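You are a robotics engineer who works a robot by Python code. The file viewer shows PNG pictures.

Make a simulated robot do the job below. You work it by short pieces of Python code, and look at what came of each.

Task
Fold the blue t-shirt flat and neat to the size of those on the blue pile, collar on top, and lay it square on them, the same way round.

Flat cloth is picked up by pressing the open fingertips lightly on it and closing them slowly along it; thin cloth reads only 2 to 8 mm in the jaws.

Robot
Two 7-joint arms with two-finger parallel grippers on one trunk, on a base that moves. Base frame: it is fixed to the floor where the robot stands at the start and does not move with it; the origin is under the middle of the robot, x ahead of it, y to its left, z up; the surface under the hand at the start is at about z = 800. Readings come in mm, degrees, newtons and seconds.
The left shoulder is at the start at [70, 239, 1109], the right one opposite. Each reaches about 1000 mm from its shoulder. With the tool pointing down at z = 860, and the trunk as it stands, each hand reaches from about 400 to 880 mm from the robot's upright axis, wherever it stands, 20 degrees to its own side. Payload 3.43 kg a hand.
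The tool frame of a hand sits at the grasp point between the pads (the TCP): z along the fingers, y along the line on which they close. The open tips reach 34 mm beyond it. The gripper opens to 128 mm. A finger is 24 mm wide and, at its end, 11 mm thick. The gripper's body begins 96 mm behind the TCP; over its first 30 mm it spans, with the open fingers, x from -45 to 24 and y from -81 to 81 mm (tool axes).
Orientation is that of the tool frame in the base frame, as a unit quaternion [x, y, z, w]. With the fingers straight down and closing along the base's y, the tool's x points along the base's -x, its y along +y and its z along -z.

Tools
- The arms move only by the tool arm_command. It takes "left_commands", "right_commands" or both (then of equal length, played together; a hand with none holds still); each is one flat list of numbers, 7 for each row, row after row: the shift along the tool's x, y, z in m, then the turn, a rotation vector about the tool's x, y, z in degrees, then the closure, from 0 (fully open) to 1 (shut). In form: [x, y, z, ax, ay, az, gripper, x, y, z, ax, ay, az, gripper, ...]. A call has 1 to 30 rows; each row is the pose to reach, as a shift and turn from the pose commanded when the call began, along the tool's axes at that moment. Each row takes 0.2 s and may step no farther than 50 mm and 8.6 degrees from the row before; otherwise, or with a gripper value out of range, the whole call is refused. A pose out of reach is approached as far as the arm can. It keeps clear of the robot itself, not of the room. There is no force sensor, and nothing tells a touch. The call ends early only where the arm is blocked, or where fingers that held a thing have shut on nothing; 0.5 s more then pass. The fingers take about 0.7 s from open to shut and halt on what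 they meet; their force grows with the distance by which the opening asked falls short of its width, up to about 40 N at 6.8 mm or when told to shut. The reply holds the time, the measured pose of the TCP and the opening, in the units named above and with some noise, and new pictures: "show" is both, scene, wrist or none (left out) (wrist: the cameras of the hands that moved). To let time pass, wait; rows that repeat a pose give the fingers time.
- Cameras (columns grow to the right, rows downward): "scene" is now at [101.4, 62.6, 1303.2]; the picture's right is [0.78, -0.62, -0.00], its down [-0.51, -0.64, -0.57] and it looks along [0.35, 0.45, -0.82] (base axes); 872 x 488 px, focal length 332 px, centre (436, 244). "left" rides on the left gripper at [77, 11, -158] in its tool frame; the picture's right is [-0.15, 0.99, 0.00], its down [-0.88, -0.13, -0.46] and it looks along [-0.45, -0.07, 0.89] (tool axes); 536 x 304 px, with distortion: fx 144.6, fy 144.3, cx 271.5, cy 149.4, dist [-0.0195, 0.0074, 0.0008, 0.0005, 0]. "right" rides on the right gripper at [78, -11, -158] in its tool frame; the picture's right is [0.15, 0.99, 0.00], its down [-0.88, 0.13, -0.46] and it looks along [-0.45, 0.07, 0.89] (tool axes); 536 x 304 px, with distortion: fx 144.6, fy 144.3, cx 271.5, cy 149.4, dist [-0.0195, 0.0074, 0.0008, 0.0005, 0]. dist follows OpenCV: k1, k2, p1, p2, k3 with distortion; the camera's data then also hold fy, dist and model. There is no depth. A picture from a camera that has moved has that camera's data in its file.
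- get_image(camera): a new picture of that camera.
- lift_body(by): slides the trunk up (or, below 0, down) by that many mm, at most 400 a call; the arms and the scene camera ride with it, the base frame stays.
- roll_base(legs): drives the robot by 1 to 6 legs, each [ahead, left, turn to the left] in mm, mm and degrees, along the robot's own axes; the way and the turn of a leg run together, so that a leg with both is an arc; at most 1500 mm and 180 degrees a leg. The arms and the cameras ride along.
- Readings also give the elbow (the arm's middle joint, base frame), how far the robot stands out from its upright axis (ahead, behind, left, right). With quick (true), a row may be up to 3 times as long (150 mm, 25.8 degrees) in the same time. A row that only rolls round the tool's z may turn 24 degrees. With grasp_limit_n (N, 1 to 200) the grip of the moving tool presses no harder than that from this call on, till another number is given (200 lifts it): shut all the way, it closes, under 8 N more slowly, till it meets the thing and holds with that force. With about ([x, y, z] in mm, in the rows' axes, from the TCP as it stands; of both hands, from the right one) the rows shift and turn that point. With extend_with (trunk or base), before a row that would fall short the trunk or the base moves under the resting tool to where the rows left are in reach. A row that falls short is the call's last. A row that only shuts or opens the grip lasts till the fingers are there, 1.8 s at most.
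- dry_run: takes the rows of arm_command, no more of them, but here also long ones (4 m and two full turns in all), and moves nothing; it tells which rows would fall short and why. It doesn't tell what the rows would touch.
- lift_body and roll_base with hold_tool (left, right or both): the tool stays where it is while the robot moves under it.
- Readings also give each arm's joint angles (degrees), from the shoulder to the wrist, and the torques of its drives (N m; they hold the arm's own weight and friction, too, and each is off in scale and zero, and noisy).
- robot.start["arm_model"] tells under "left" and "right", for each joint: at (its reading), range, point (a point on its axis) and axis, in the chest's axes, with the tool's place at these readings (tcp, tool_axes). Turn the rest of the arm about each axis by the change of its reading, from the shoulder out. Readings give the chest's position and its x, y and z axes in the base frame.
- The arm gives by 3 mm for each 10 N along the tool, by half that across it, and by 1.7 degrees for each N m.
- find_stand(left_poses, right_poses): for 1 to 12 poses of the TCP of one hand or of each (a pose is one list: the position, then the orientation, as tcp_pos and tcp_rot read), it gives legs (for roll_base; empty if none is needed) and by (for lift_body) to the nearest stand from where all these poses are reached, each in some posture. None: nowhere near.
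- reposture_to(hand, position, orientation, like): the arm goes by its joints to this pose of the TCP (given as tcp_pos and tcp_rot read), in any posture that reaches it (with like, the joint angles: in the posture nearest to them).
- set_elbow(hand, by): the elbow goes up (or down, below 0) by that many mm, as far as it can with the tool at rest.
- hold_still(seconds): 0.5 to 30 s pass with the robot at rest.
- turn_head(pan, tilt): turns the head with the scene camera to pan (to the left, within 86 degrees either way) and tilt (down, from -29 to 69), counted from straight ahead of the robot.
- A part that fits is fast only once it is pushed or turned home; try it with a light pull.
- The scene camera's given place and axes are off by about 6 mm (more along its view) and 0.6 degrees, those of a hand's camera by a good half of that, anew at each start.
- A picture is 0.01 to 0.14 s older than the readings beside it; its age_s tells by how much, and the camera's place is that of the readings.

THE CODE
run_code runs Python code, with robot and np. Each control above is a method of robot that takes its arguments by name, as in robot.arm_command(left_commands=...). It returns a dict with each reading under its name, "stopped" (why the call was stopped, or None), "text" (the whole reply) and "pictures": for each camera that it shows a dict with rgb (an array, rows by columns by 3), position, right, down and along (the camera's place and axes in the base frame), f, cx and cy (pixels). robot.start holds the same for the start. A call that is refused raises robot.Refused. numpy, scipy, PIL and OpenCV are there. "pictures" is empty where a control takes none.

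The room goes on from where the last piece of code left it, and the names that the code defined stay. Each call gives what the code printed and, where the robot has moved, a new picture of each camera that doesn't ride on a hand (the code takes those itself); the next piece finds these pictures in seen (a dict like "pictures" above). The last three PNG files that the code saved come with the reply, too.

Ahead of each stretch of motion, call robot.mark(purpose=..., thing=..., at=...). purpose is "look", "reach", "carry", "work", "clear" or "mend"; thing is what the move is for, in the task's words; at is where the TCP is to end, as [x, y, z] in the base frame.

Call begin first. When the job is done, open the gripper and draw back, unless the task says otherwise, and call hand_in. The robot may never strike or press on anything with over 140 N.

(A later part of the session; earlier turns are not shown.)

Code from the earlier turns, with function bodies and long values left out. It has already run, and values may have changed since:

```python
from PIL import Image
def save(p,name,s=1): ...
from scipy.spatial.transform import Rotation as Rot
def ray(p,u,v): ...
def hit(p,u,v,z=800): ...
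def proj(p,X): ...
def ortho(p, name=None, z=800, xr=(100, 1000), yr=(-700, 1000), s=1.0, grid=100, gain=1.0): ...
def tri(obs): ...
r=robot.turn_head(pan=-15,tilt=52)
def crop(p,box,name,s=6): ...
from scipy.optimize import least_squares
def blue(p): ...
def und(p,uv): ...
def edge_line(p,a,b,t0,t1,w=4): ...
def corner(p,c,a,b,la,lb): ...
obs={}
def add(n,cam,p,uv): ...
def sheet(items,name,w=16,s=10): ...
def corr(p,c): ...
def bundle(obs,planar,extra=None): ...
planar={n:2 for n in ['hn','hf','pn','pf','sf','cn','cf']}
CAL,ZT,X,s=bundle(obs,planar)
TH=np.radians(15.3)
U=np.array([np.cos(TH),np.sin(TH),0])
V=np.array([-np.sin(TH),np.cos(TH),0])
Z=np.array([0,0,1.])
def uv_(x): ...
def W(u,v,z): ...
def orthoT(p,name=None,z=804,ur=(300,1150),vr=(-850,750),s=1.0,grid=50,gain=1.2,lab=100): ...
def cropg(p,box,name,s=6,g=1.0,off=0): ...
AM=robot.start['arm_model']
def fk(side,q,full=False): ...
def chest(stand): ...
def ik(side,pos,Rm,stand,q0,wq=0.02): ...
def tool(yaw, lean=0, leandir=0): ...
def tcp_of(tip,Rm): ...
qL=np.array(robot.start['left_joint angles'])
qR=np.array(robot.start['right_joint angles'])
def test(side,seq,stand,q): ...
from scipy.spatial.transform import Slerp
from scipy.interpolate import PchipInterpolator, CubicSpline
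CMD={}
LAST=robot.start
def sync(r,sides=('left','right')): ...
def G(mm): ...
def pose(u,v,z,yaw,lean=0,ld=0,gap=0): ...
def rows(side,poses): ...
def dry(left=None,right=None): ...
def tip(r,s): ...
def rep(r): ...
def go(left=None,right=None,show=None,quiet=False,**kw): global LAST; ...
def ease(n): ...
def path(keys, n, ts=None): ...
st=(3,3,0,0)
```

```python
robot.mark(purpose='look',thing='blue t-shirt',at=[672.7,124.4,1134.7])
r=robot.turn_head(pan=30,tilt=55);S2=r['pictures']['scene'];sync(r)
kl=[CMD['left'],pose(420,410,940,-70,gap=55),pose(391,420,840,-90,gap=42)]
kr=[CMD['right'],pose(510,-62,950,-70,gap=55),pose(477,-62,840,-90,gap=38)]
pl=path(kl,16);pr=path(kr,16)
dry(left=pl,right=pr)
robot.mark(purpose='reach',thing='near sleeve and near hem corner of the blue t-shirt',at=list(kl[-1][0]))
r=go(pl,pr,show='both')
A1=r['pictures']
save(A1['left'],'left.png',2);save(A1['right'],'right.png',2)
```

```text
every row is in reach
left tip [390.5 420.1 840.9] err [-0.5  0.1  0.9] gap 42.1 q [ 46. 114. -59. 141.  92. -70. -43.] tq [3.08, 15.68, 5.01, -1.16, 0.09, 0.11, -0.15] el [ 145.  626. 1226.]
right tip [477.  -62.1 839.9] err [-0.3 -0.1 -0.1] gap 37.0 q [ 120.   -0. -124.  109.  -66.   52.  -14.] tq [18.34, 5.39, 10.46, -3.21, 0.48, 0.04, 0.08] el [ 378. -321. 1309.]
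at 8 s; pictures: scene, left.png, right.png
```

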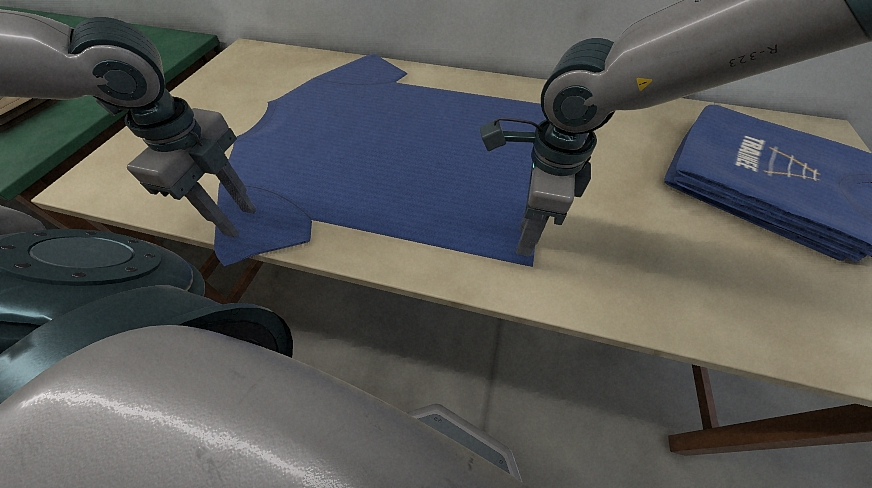

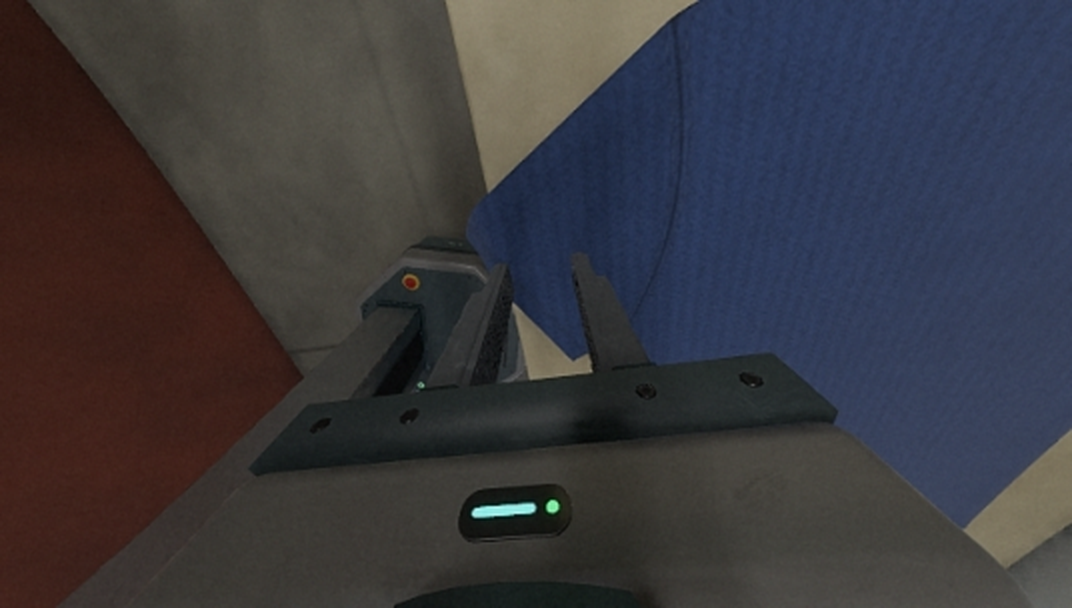

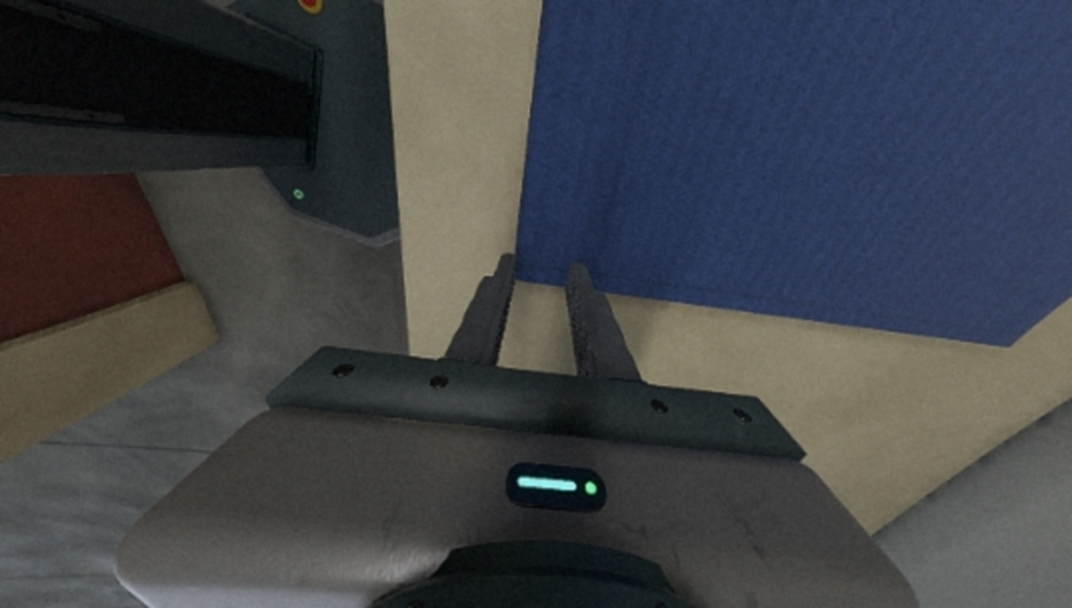

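```python
R1,L1,S3=A1['right'],A1['left'],A1['scene']
add('hn','right',R1,corner(R1,(257.5,140.5),(271,0),(505,173),14,22))
add('hf','right',R1,corner(R1,(505.5,173.5),(290,145),(535,148),60,28))
add('sn','left',L1,corner(L1,(287,180),(260,153),(295,177),22,7))
add('hf','left',L1,(482,264))
add('hn','scene',S3,corner(S3,(533.5,266),(312,220),(536,240),60,12))
add('pn','scene',S3,corner(S3,(312,220),(533.5,266),(311,241),60,18))
add('pf','scene',S3,corner(S3,(397,83),(540,102),(408,74),60,12))
add('sf','scene',S3,corner(S3,(408,74),(397,83),(378,56),12,28))
add('sn','scene',S3,corner(S3,(311,241),(312,220),(260,255),18,30))
print(obs['hf'][-1][2],proj(corr(L1,CAL['left']),X['hf']))
obs['hf'].pop()
CAL,ZT,X,s=bundle(obs,planar)
print({k:v.round(2) for k,v in CAL.items()},ZT,s.cost)
for n in X: print(n,uv_(X[n]).round(1),[np.round(proj(corr(p,CAL[c]),X[n])-uv,1).tolist() for c,p,uv in obs[n]])
def cc(p,c): return corr(p,CAL[c])
orthoT(cc(S3,'scene'),'o1.png',z=805)
a=orthoT(cc(L1,'left'),z=805,ur=(280,560),vr=(280,600),s=2.5,grid=20,lab=20);b=orthoT(cc(R1,'right'),z=805,ur=(340,620),vr=(-200,120),s=2.5,grid=20,lab=20)
Image.fromarray(np.hstack([a,b])).save('o2.png')
cropg(S3,(820,80,872,170),'c1.png',8,3,50)
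```

```text
hn right [257.1 139.8]
hf right [503.8 173.3]
sn left [286.  180.3]
hf left [482 264]
hn scene [532.1 266.6]
pn scene [311.5 219.4]
pf scene [394.6  82. ]
sf scene [407.8  73.2]
sn scene [310.  241.3]
[482. 264.] [483.49735296 263.84218017]
{'scene': array([ 5.24,  4.2 ,  6.12, -0.09,  0.18, -0.01]), 'left': array([ 1.1 ,  0.59,  2.37, -0.1 ,  0.05,  0.13]), 'right': array([-1.26,  0.66, -4.64, -0.07,  0.03, -0.12])} 801.6326973063422 10.298952389678313
hn [453.7 -86.2 803.1] [[-0.2, -0.0], [0.0, -0.4], [0.3, -0.0], [0.3, 0.2], [-0.8, 0.0], [0.3, -0.0]]
hf [948.2 -85.4 804.1] [[0.0, 0.2], [-0.0, -0.1], [0.2, 0.2], [-0.0, -0.1]]
pn [452.4 329.5 803.5] [[-0.2, -0.0], [0.0, -0.1], [-0.0, -0.1], [-0.0, 0.0]]
pf [948.5 329.6 803.5] [[0.3, 0.1], [-0.2, 0.2], [0.3, 0.1], [0.2, 0.0]]
sf [999.6 308.3 804.2] [[0.1, 0.1], [-0.1, 0.5], [-0.0, 0.6], [0.1, 0.0]]
sn [404.7 308.3 805.1] [[0.1, 0.1], [-0.4, -0.3], [0.2, -0.2], [-0.1, -0.1]]
cn [625.2 618.3 803.7] [[-0.1, 0.3], [0.1, -0.1], [0.1, 0.6]]
cf [777.8 617.1 803.3] [[0.1, -0.0], [0.0, -0.3], [0.1, 0.2]]
tc [1072.6  892.9  801.6] [[-0.4, -0.4], [-0.2, 0.0], [-0.2, -0.1]]
r1 [ 825.2 -518.   855.3] [[0.0, -0.0], [0.0, -0.0]]
r2 [ 746.2 -485.1  854.9] [[0.1, -0.1], [0.1, -0.1]]
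r3 [ 767.3 -580.8  854.7] [[0.0, -0.0], [0.0, -0.0]]
r4 [ 745.1 -570.1  857.4] [[-0.1, 0.1], [-0.2, 0.1]]
at 8 s; pictures: o1.png, o2.png, c1.png
```

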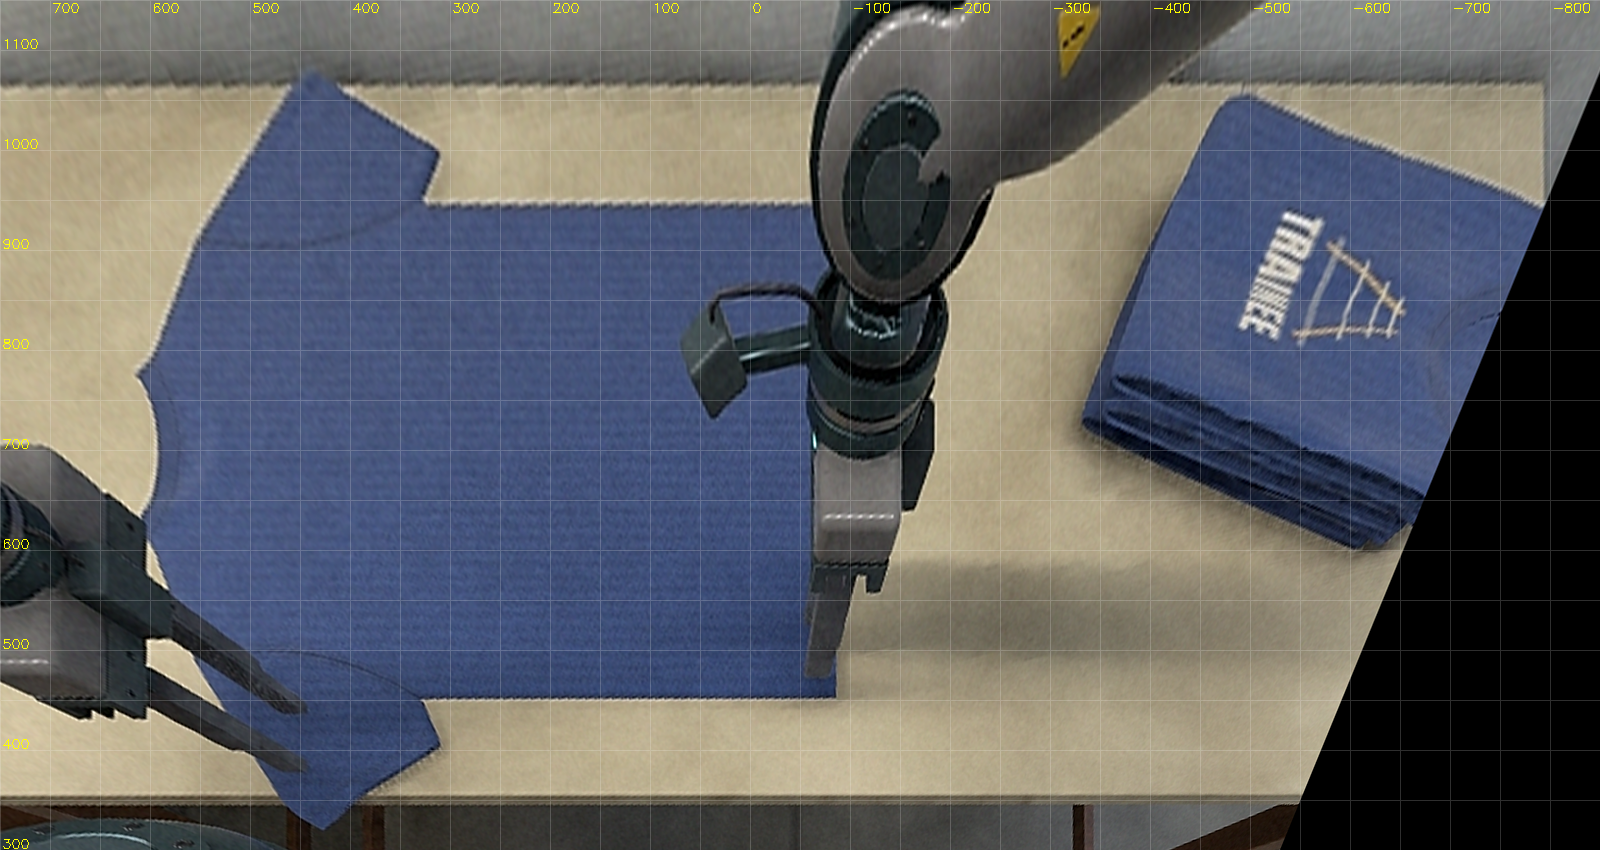

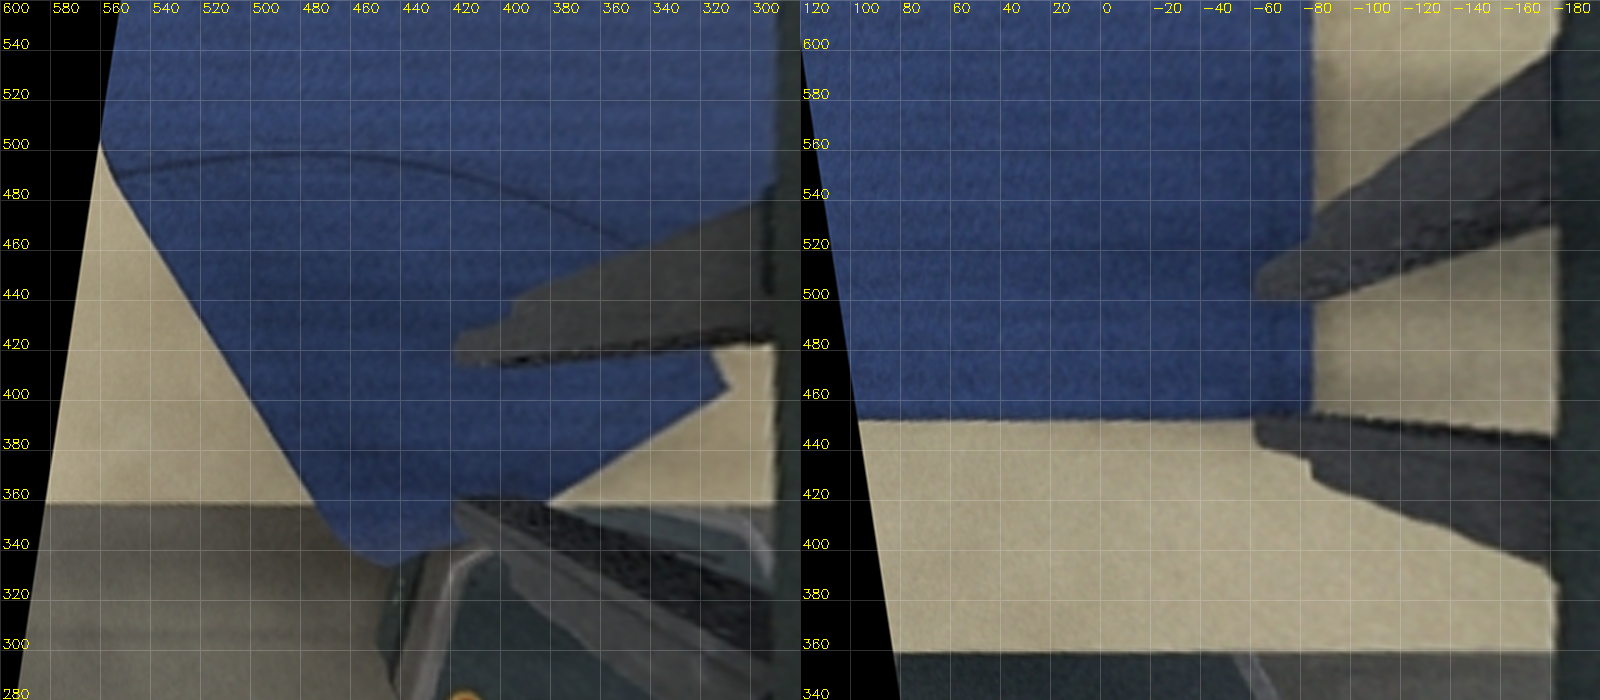

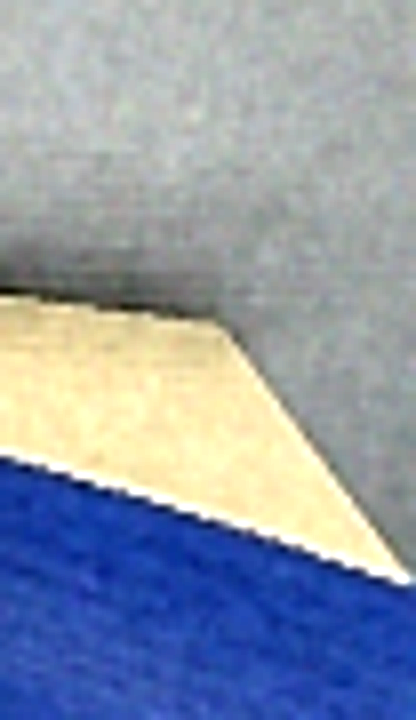

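```python
robot.mark(purpose='reach',thing='near sleeve and near hem corner of the blue t-shirt',at=list(W(393,420,835)))
def L_(z): return pose(393,421,z,-90,gap=42)
def R_(z): return pose(480,-64,z,-90,gap=38)
r=go([L_(826),L_(813),L_(806)],[R_(826),R_(813),R_(806)])
for z in (803,801):
    r=go([L_(z)],[R_(z)])
```

```text
left tip [392.3 421.2 806.7] err [-0.7  0.2  0.7] gap 42.1 q [ 43. 112. -64. 140.  86. -66. -42.] tq [3.79, 16.39, 5.03, -0.91, 0.05, 0.07, -0.2] el [ 160.  628. 1216.]
right tip [479.5 -64.2 806. ] err [-0.6 -0.2  0. ] gap 37.0 q [ 118.   -2. -127.  108.  -69.   49.  -12.] tq [18.49, 4.45, 8.74, -3.14, 0.53, -0.03, 0.11] el [ 389. -314. 1290.]
left tip [392.5 421.6 804.7] err [-0.5  0.6  1.7] gap 42.1 q [ 43. 112. -64. 140.  86. -66. -42.] tq [2.7, 15.39, 4.48, -0.76, -0.16, 0.18, -0.14] el [ 160.  628. 1215.]
right tip [479.8 -63.9 803.4] err [-0.3  0.2  0.4] gap 37.0 q [ 118.   -2. -127.  108.  -69.   49.  -12.] tq [18.0, 4.44, 8.29, -3.13, 0.43, -0.07, 0.21] el [ 389. -313. 1288.]
left tip [392.5 421.1 802.9] err [-0.5  0.1  1.9] gap 42.1 q [ 43. 112. -64. 140.  86. -66. -41.] tq [2.57, 15.1, 4.73, -0.52, -0.05, 0.25, -0.19] el [ 162.  627. 1214.]
right tip [479.5 -64.2 802.5] err [-0.6 -0.2  1.5] gap 37.0 q [ 118.   -2. -127.  108.  -70.   48.  -12.] tq [16.8, 4.63, 7.42, -2.67, 0.59, 0.19, 0.1] el [ 389. -313. 1288.]
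at 10 s; pictures: scene
```

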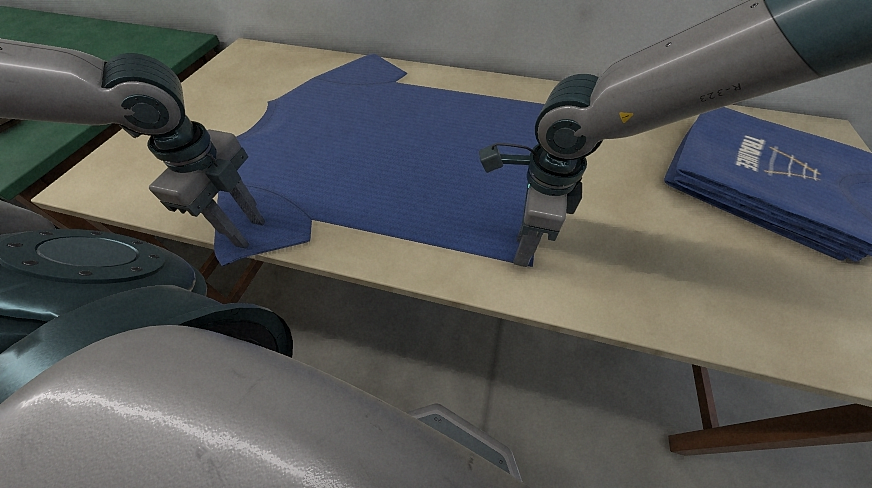

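```python
robot.mark(purpose='work',thing='pinch near sleeve and near hem corner of the blue t-shirt',at=list(W(412,421,835)))
gl=[36,30,24,18,12,0,0];gr=[33,28,23,18,12,0,0]
pl=[pose(393+(42-max(g,4))/2,421,800.5,-90,gap=g) for g in gl]
pr=[pose(480+(38-max(g,4))/2,-64,801,-90,gap=g) for g in gr]
r=go(pl,pr,show='both');A2=r['pictures']
def both(A,name='w.png',box=(150,30,400,220),s=3.4,g=1.4):
    ims=[np.clip(np.array(Image.fromarray(A[c]['rgb']).crop(box).resize((int((box[2]-box[0])*s),int((box[3]-box[1])*s)),Image.BICUBIC))*g,0,255).astype(np.uint8) for c in ('left','right')]
    Image.fromarray(np.hstack(ims)).save(name)
both(A2)
cropg(A2['scene'],(150,130,620,300),'c1.png',3,1.4)
```

```text
left tip [410.9 421.1 802.4] err [-1.   0.2  1.9] gap 4.3 q [ 43. 109. -62. 138.  87. -68. -42.] tq [3.05, 15.35, 4.59, -1.17, -0.25, 0.25, -0.24] el [ 175.  629. 1202.]
right tip [495.8 -63.9 802.6] err [-1.2 -0.1  1.6] gap 4.1 q [ 116.   -2. -126.  105.  -68.   50.  -15.] tq [17.5, 4.21, 8.19, -2.75, 0.31, 0.04, 0.25] el [ 392. -317. 1279.]
at 12 s; pictures: scene, w.png, c1.png
```

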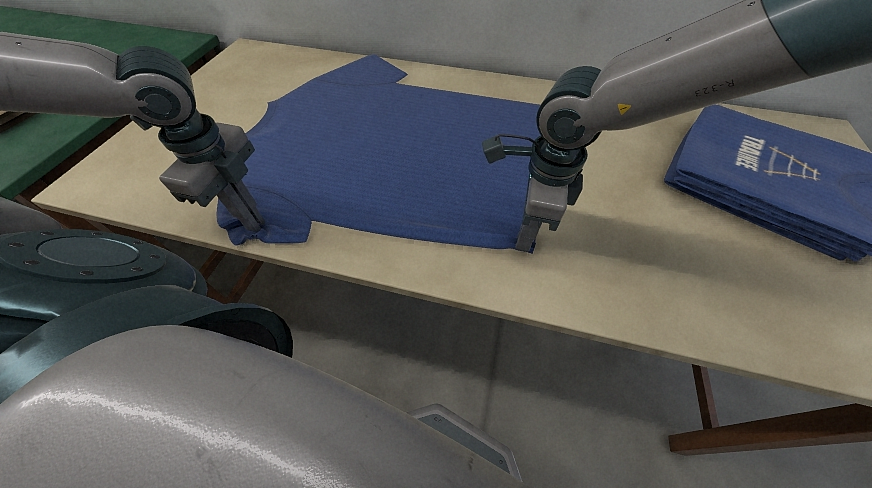

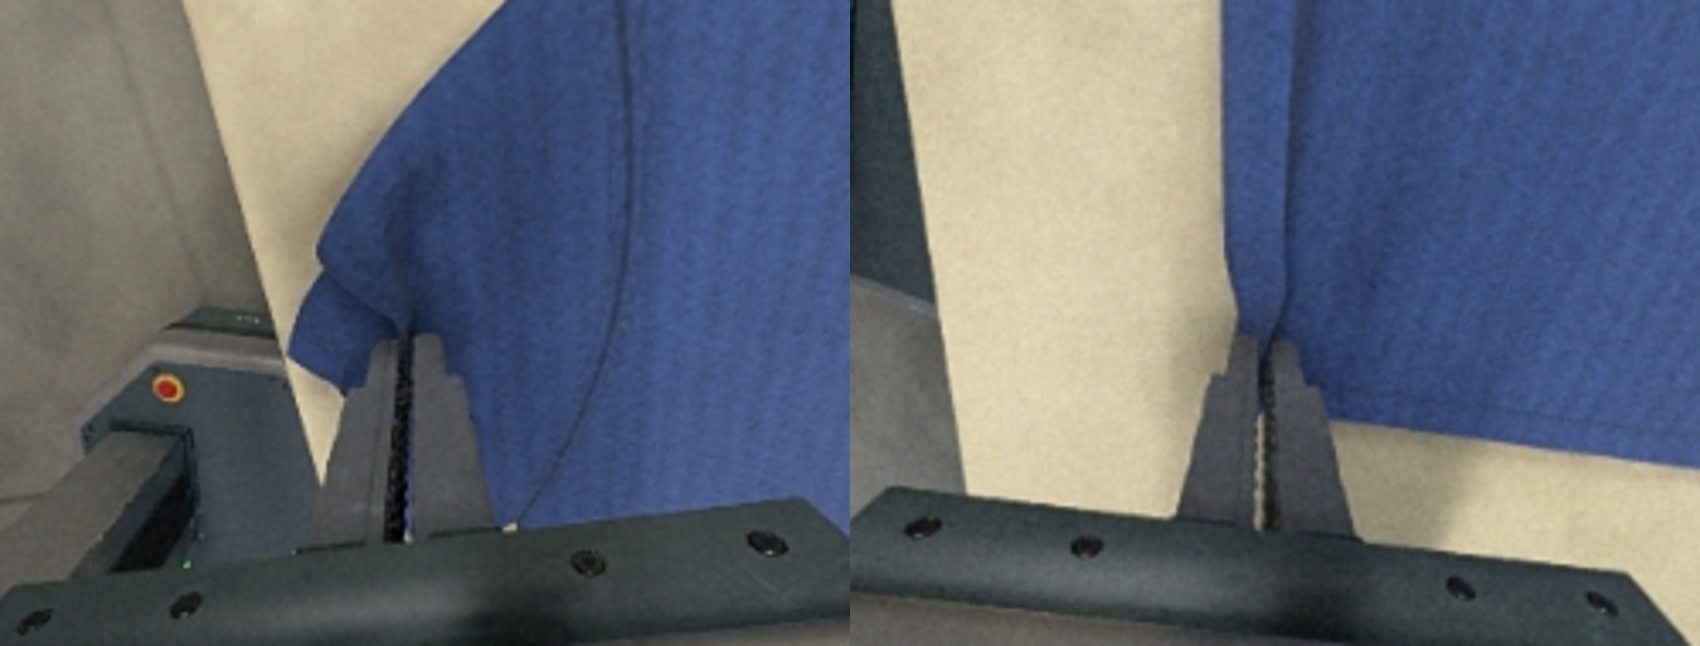

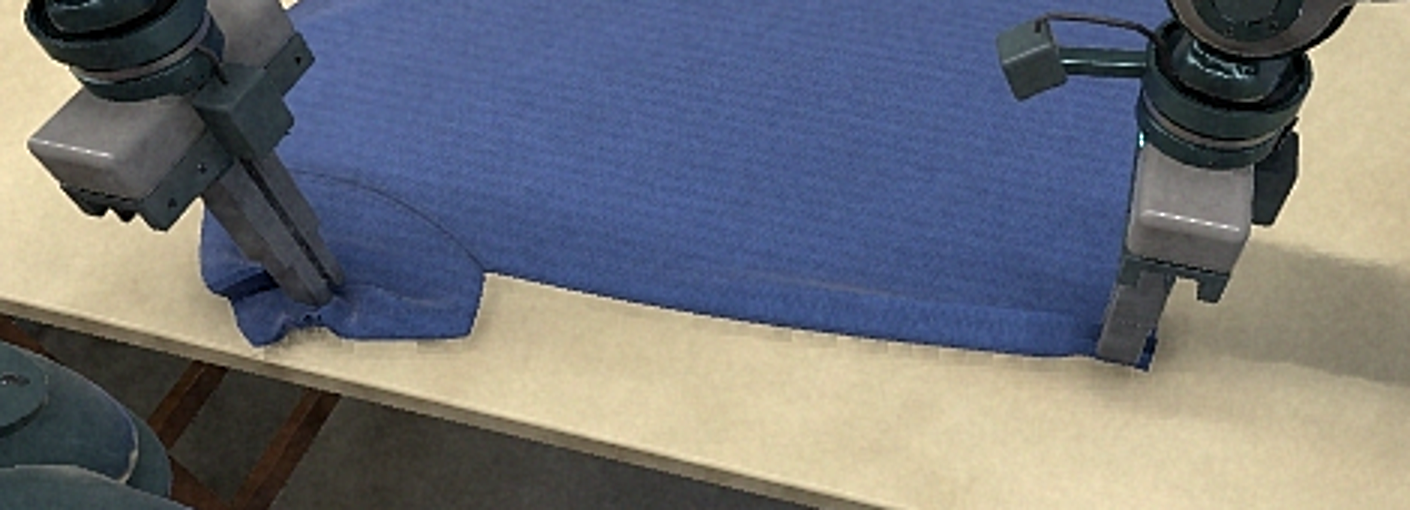

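```python
UF=563.5
def arc(phi,r,v,yaw,sgn,uf,leanmax,ld,zend=812,flat=0.85,short=6,z0=803):
    f=phi/180;c=np.cos(np.radians(phi))
    u=uf-sgn*(r*c+short*f);z=z0+flat*r*np.sin(np.radians(phi))+(zend-z0)*f
    return pose(u,v,z,yaw,leanmax*np.clip((phi-20)/140,0,1),ld)
ph1=[6,16,29,43,58,73,88,103,118];ph2=[132,145,157,167,175,180]
fl=lambda p:arc(p,151.5,421+2*p/180,-90,1,UF,28,0,short=5)
fr=lambda p:arc(p,66.5,-64-2*p/180,-90,1,UF,28,0,short=5)
dry(left=[fl(p) for p in ph1+ph2],right=[fr(p) for p in ph1+ph2])
robot.mark(purpose='work',thing='fold the near side of the blue t-shirt inward',at=list(fl(180)[0]))
r=go([fl(p) for p in ph1],[fr(p) for p in ph1],show='both');A3=r['pictures']
both(A3,box=(100,0,450,220),s=2.4)
cropg(A3['scene'],(150,40,650,300),'c1.png',3,1.4)
```

```text
every row is in reach
left tip [630.1 422.7 925.4] err [-1.5  0.3  2.9] gap 4.1 q [  99.   70.  -91.   82.  101. -115.  -60.] tq [22.13, -3.04, 6.3, -1.17, 0.24, -0.14, -0.19] el [ 403.  544. 1134.]
right tip [590.6 -65.  859.8] err [-1.1  0.3  1.1] gap 3.8 q [ 106.   -8. -119.   61.  -47.   86.  -48.] tq [23.01, 3.57, 8.76, -4.34, 0.67, 0.51, 0.13] el [ 422. -274. 1204.]
at 16 s; pictures: scene, w.png, c1.png
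```

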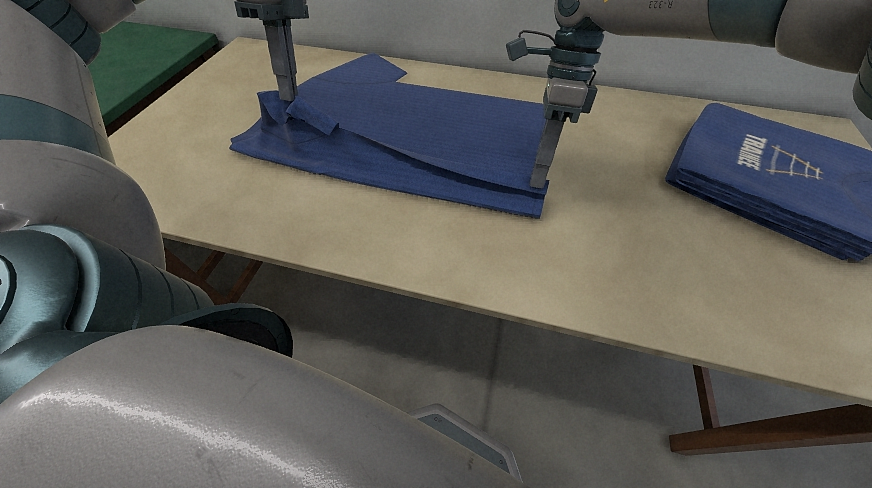

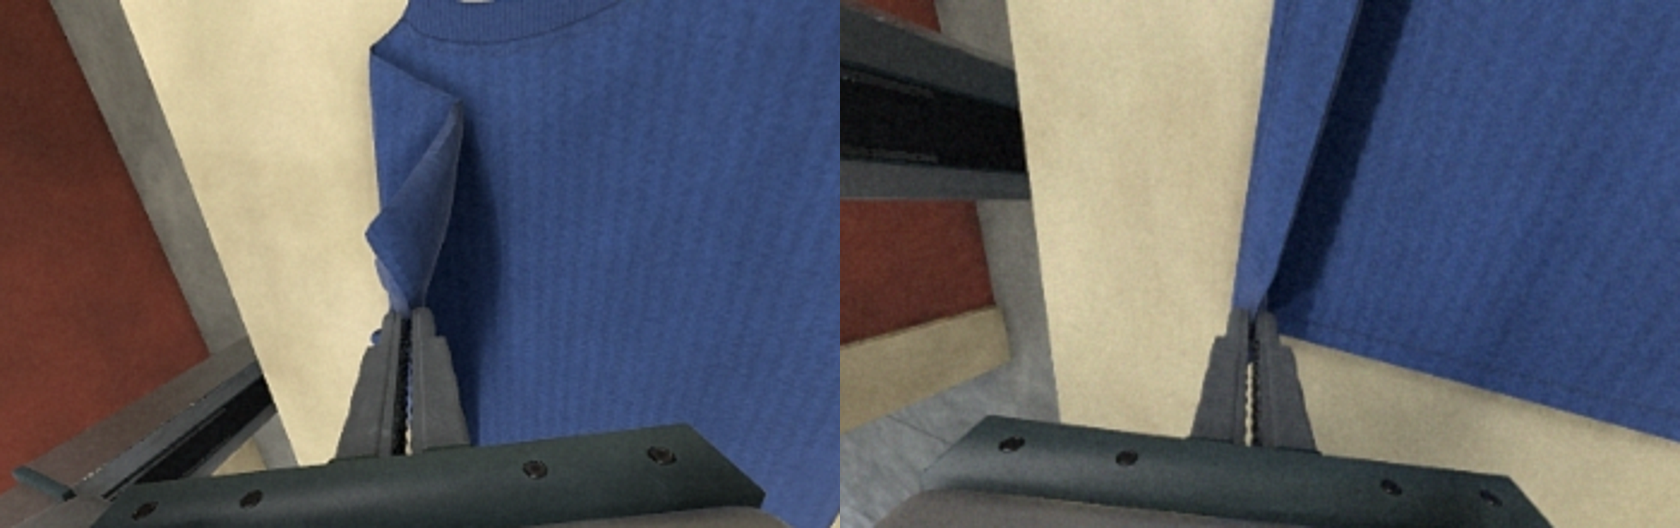

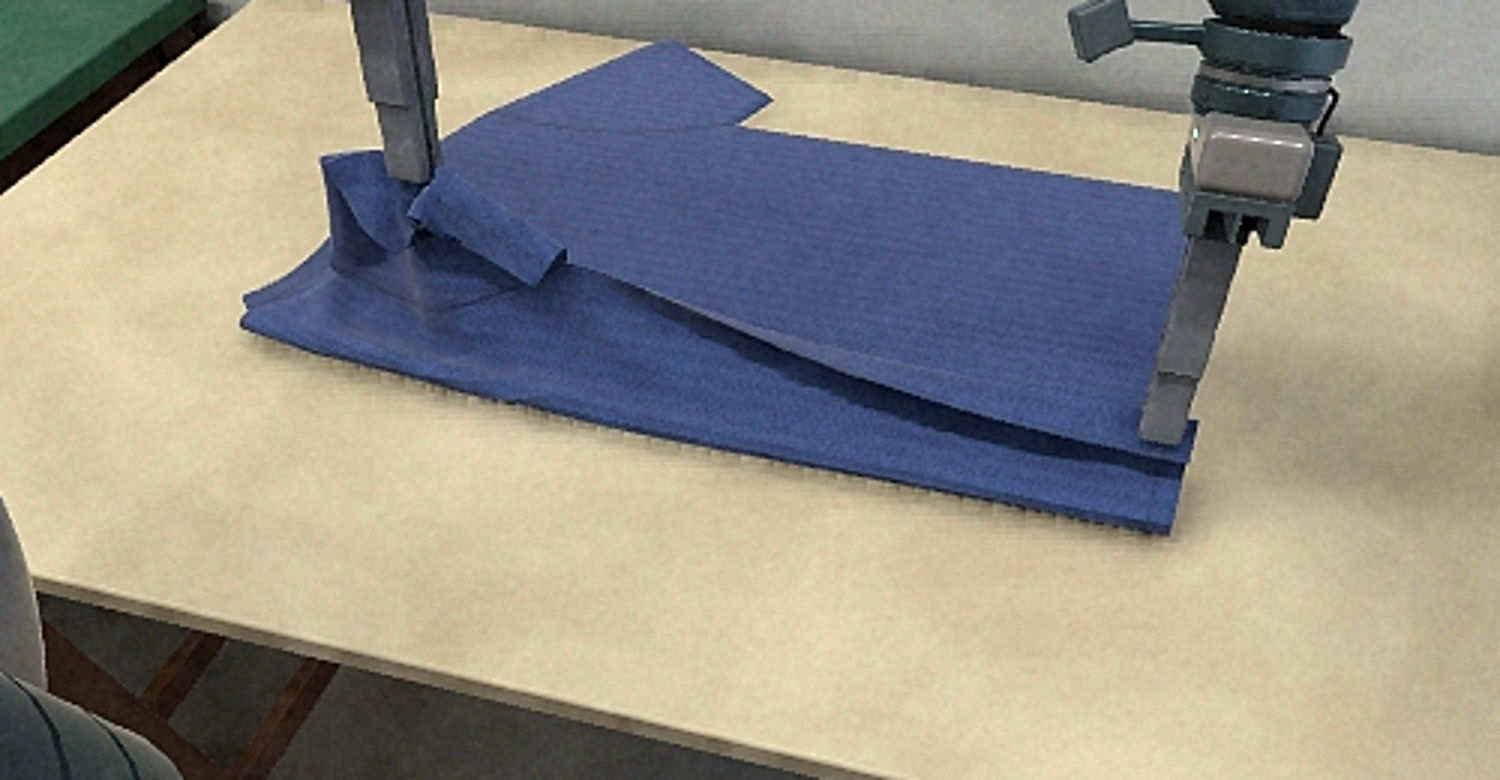

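```python
r=go([fl(p) for p in ph2],[fr(p) for p in ph2],show='both');A4=r['pictures']
both(A4,box=(100,0,450,220),s=2.4)
cropg(A4['scene'],(150,40,650,300),'c1.png',3,1.4)
orthoT(cc(A4['scene'],'scene'),'o1.png',z=807,ur=(450,1100),vr=(-150,700),s=1.6,lab=50)
```

```text
left tip [710.4 423.7 814.1] err [0.3 0.7 2.2] gap 4.1 q [  90.   52. -101.   45.  102. -109.  -81.] tq [30.57, 1.92, 4.28, -1.67, 0.09, -0.31, -0.15] el [ 495.  440. 1100.]
right tip [627.6 -65.7 812.1] err [2.5 0.3 0.2] gap 3.8 q [  88.  -24. -114.   13.  -58.  109.  -68.] tq [22.84, 0.51, 4.06, -3.1, 0.84, 0.32, 0.11] el [ 423. -157. 1082.]
at 19 s; pictures: scene, w.png, c1.png, o1.png
```

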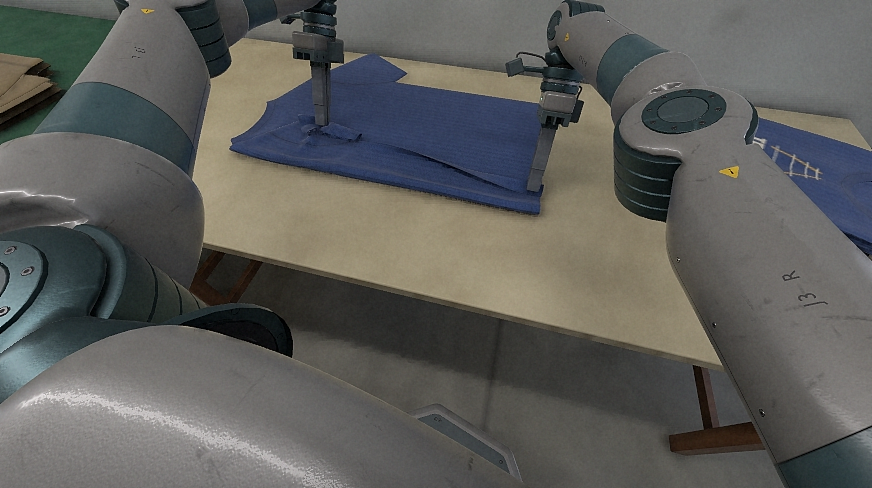

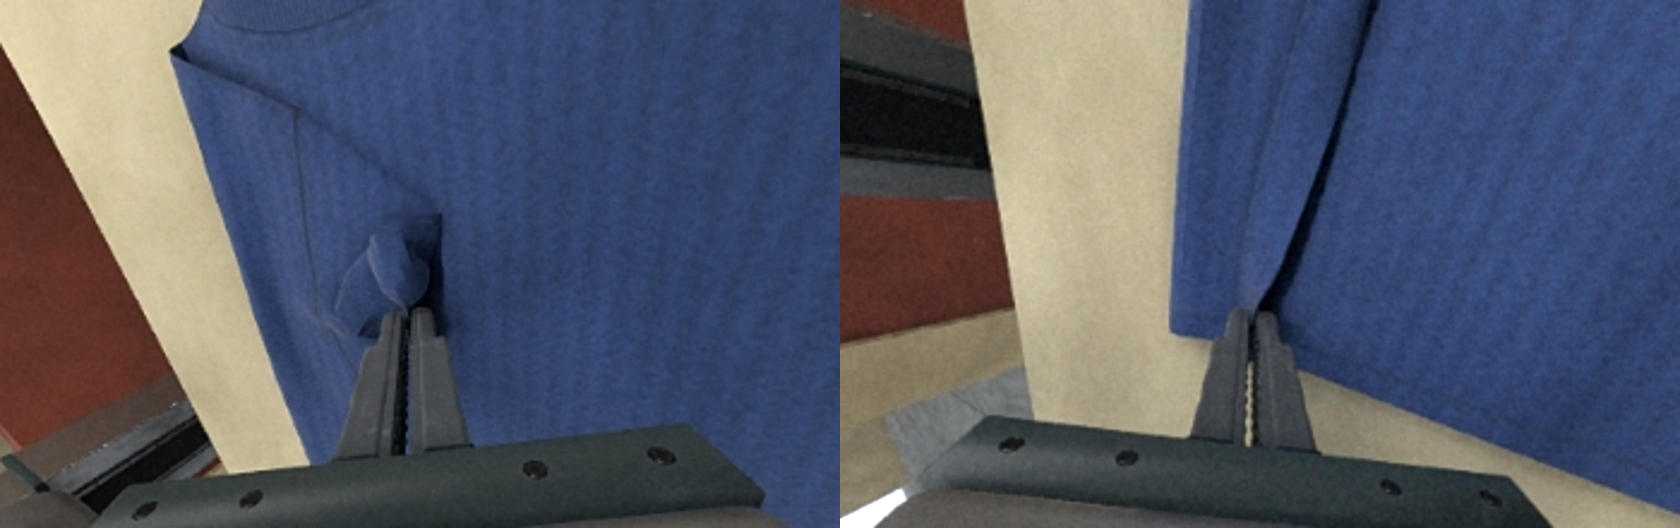

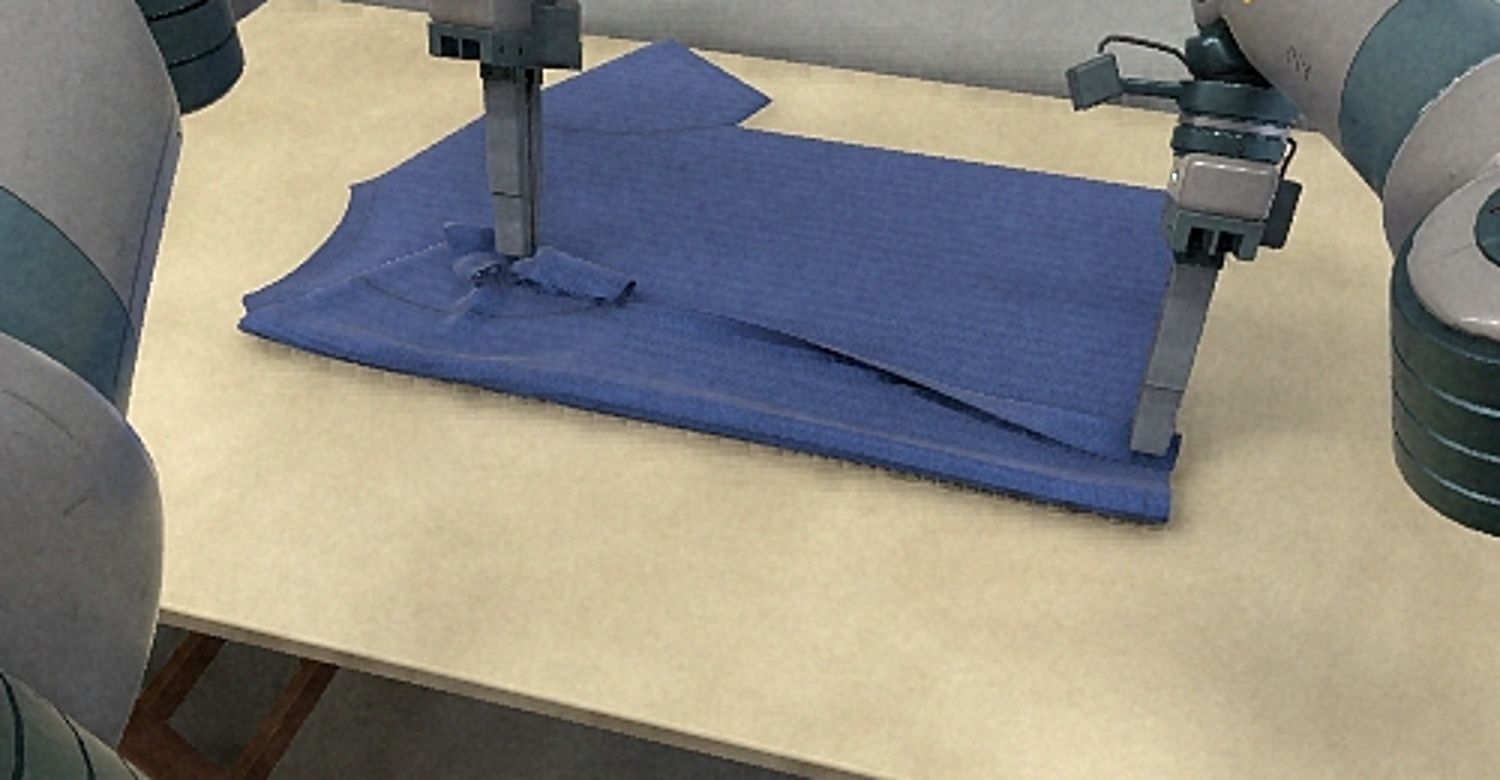

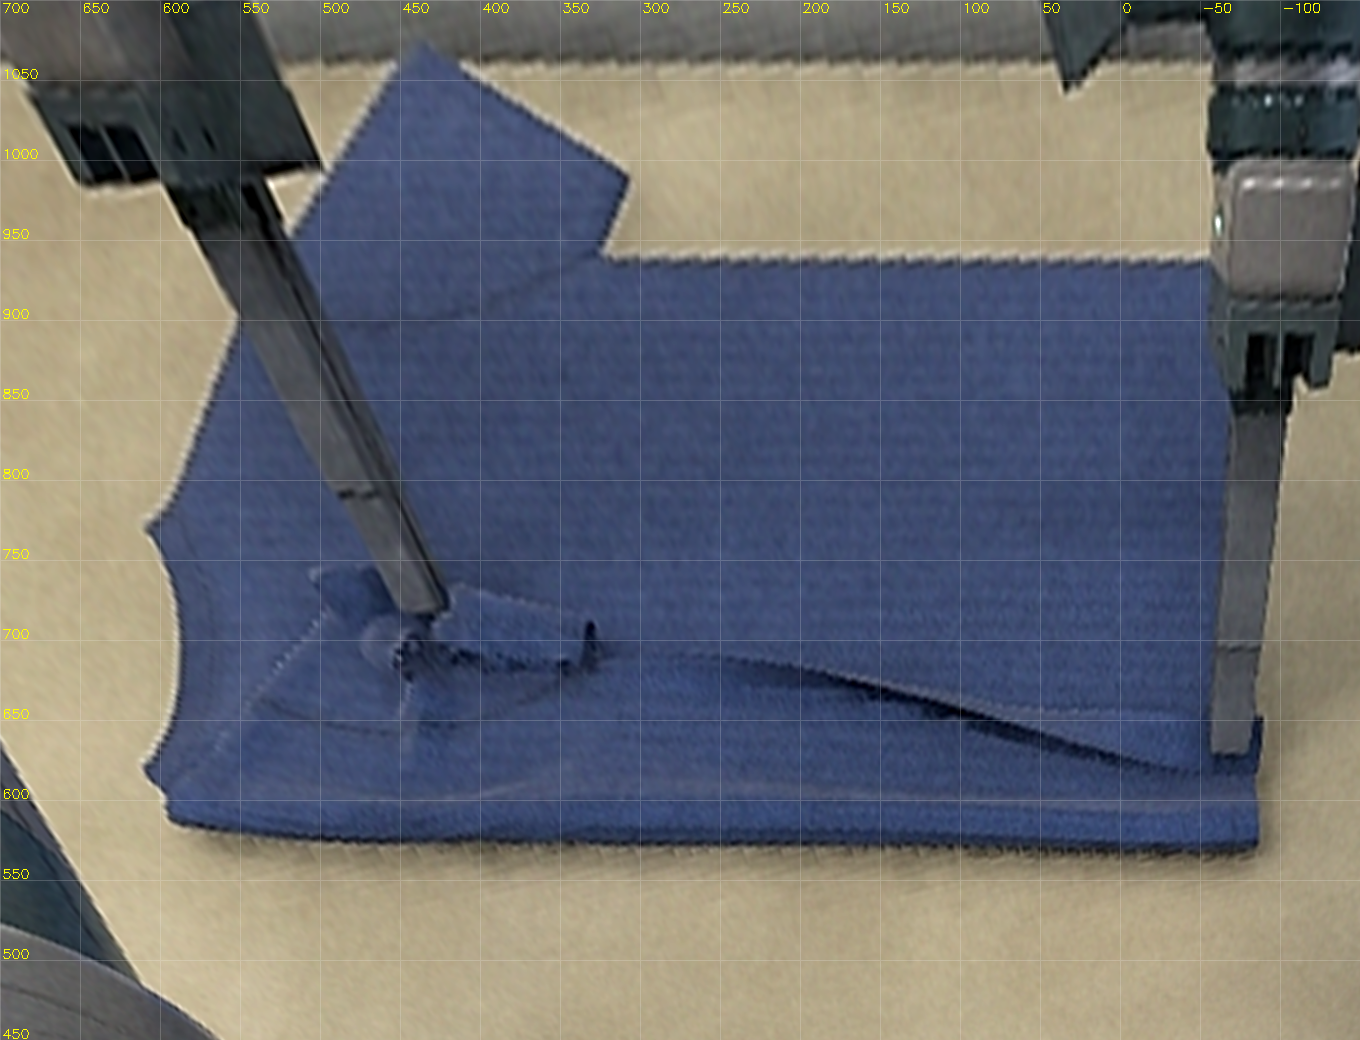

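```python
robot.mark(purpose='clear',thing='near side of the blue t-shirt',at=list(W(745,423,850)))
pl=[pose(713,423,815,-90,22,0,14),pose(719,423,816,-90,15,0,28),pose(727,423,815,-90,8,0,42),pose(737,423,814,-90,2,0,55)]
pr=[pose(628,-66,815,-90,22,0,14),pose(634,-66,816,-90,15,0,28),pose(642,-66,815,-90,8,0,42),pose(652,-66,814,-90,2,0,55)]
r=go(pl,pr,show='both');A5=r['pictures']
both(A5,box=(150,20,400,200),s=3.4)
cropg(A5['scene'],(150,40,650,300),'c1.png',3,1.4)
```

```text
left tip [736.5 423.4 816.1] err [-0.6  0.4  2.1] gap 55.1 q [ 92.  67. -96.  76.  92. -88. -66.] tq [23.6, 0.54, 6.85, -0.81, -0.01, 0.18, -0.1] el [ 420.  531. 1111.]
right tip [651.5 -66.3 814.1] err [-0.7 -0.3  0.1] gap 54.8 q [ 101.   -4. -114.   67.  -68.   73.  -40.] tq [24.75, 2.84, 9.31, -2.45, 0.47, -0.04, 0.21] el [ 425. -300. 1178.]
at 20 s; pictures: scene, w.png, c1.png
```

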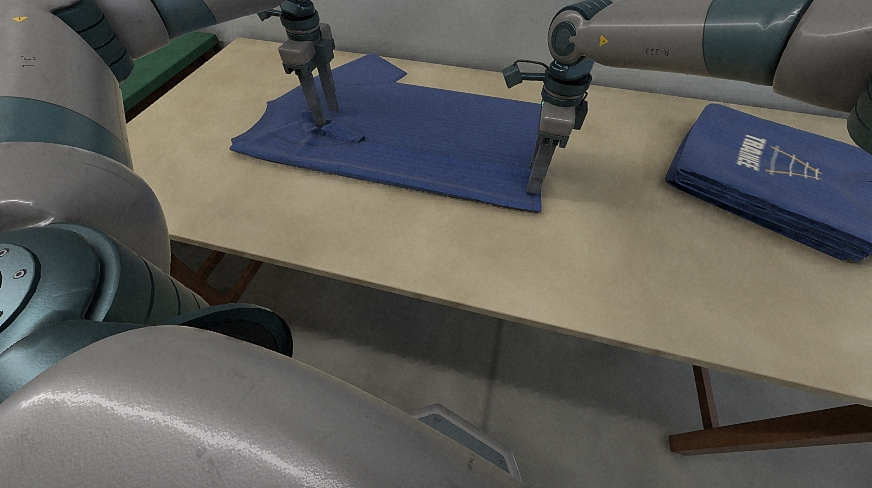

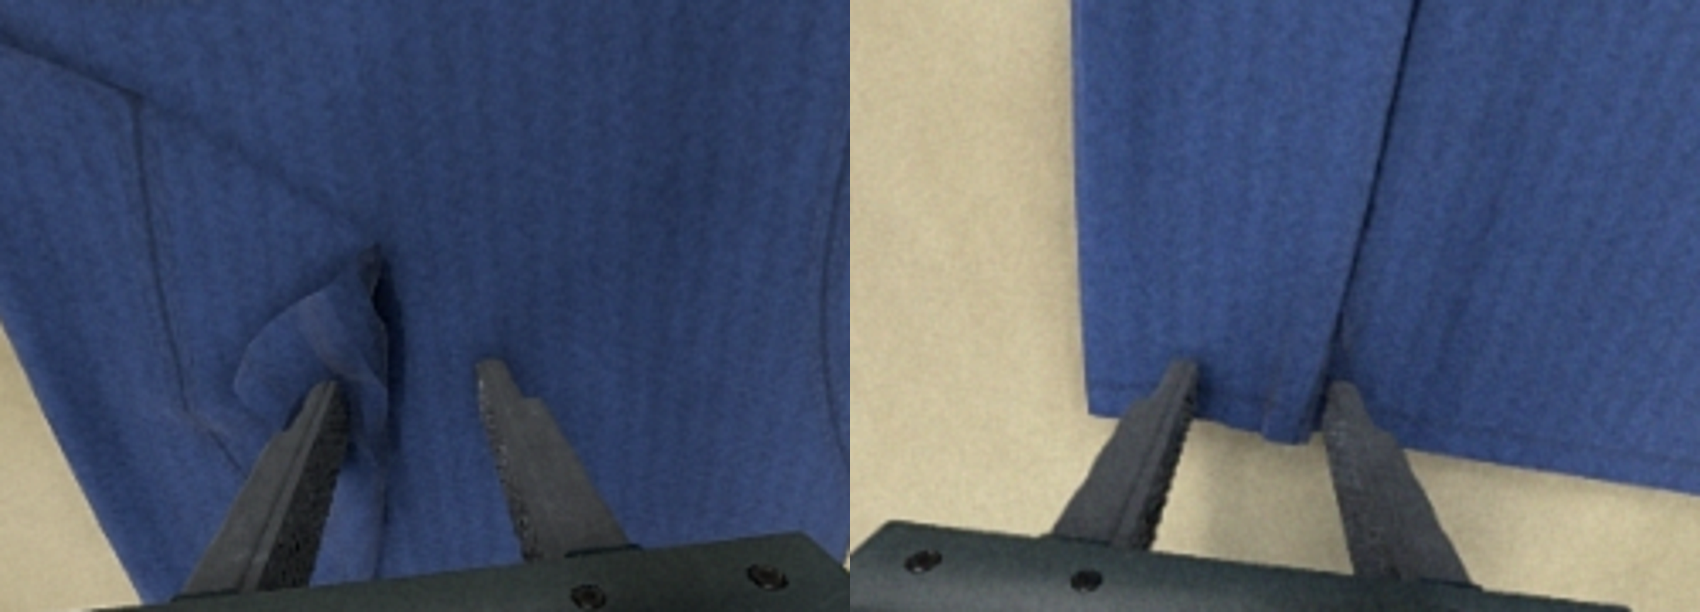

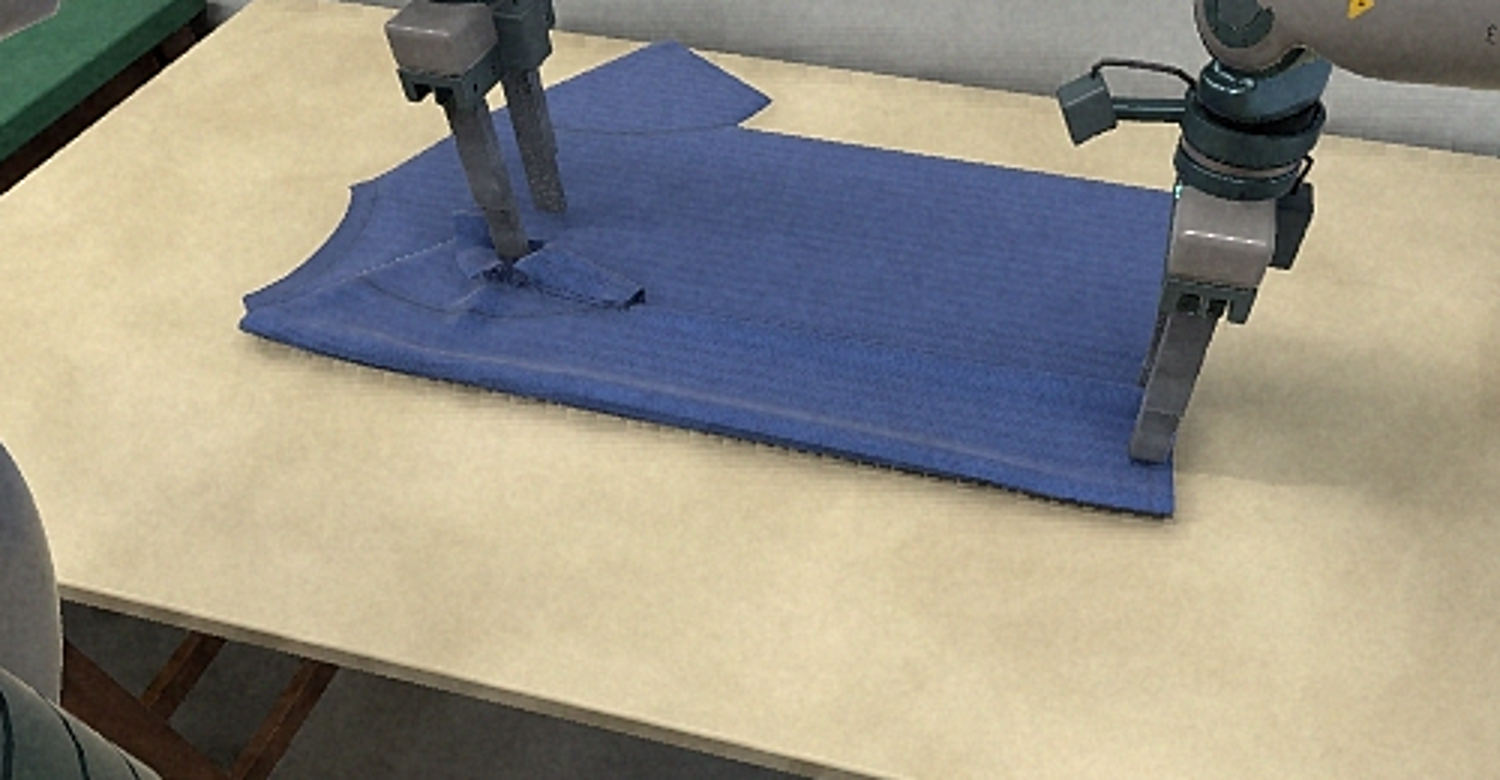

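```python
robot.mark(purpose='work',thing='smooth the near sleeve of the blue t-shirt',at=list(W(795,421,845)))
pl=[pose(746,423,811,-90,0,0,55),pose(760,423,810,-90,0,0,55),pose(777,422,809.5,-90,0,0,55),pose(795,421,809.5,-90,0,0,55)]
pr=[pose(664,-66,819,-90,0,0,55),pose(680,-66,834,-90,0,0,55),pose(692,-66,860,-90,0,0,55),pose(700,-66,885,-90,0,0,55)]
r=go(pl,pr,show='both');A6=r['pictures']
both(A6,box=(120,20,370,200),s=3.4)
cropg(A6['scene'],(200,60,450,200),'c1.png',6,1.4)
```

```text
left tip [794.6 421.7 811.5] err [-0.5  0.6  2. ] gap 55.1 q [ 91.  60. -96.  62.  92. -85. -72.] tq [27.12, 0.14, 6.12, -1.51, -0.12, 0.22, -0.21] el [ 459.  490. 1109.]
right tip [699.2 -66.6 885.7] err [-0.9 -0.5  0.7] gap 54.8 q [ 104.   -8. -111.   53.  -65.   81.  -48.] tq [25.22, 3.71, 9.41, -2.93, 0.49, -0.02, 0.18] el [ 424. -269. 1199.]
at 22 s; pictures: scene, w.png, c1.png
```

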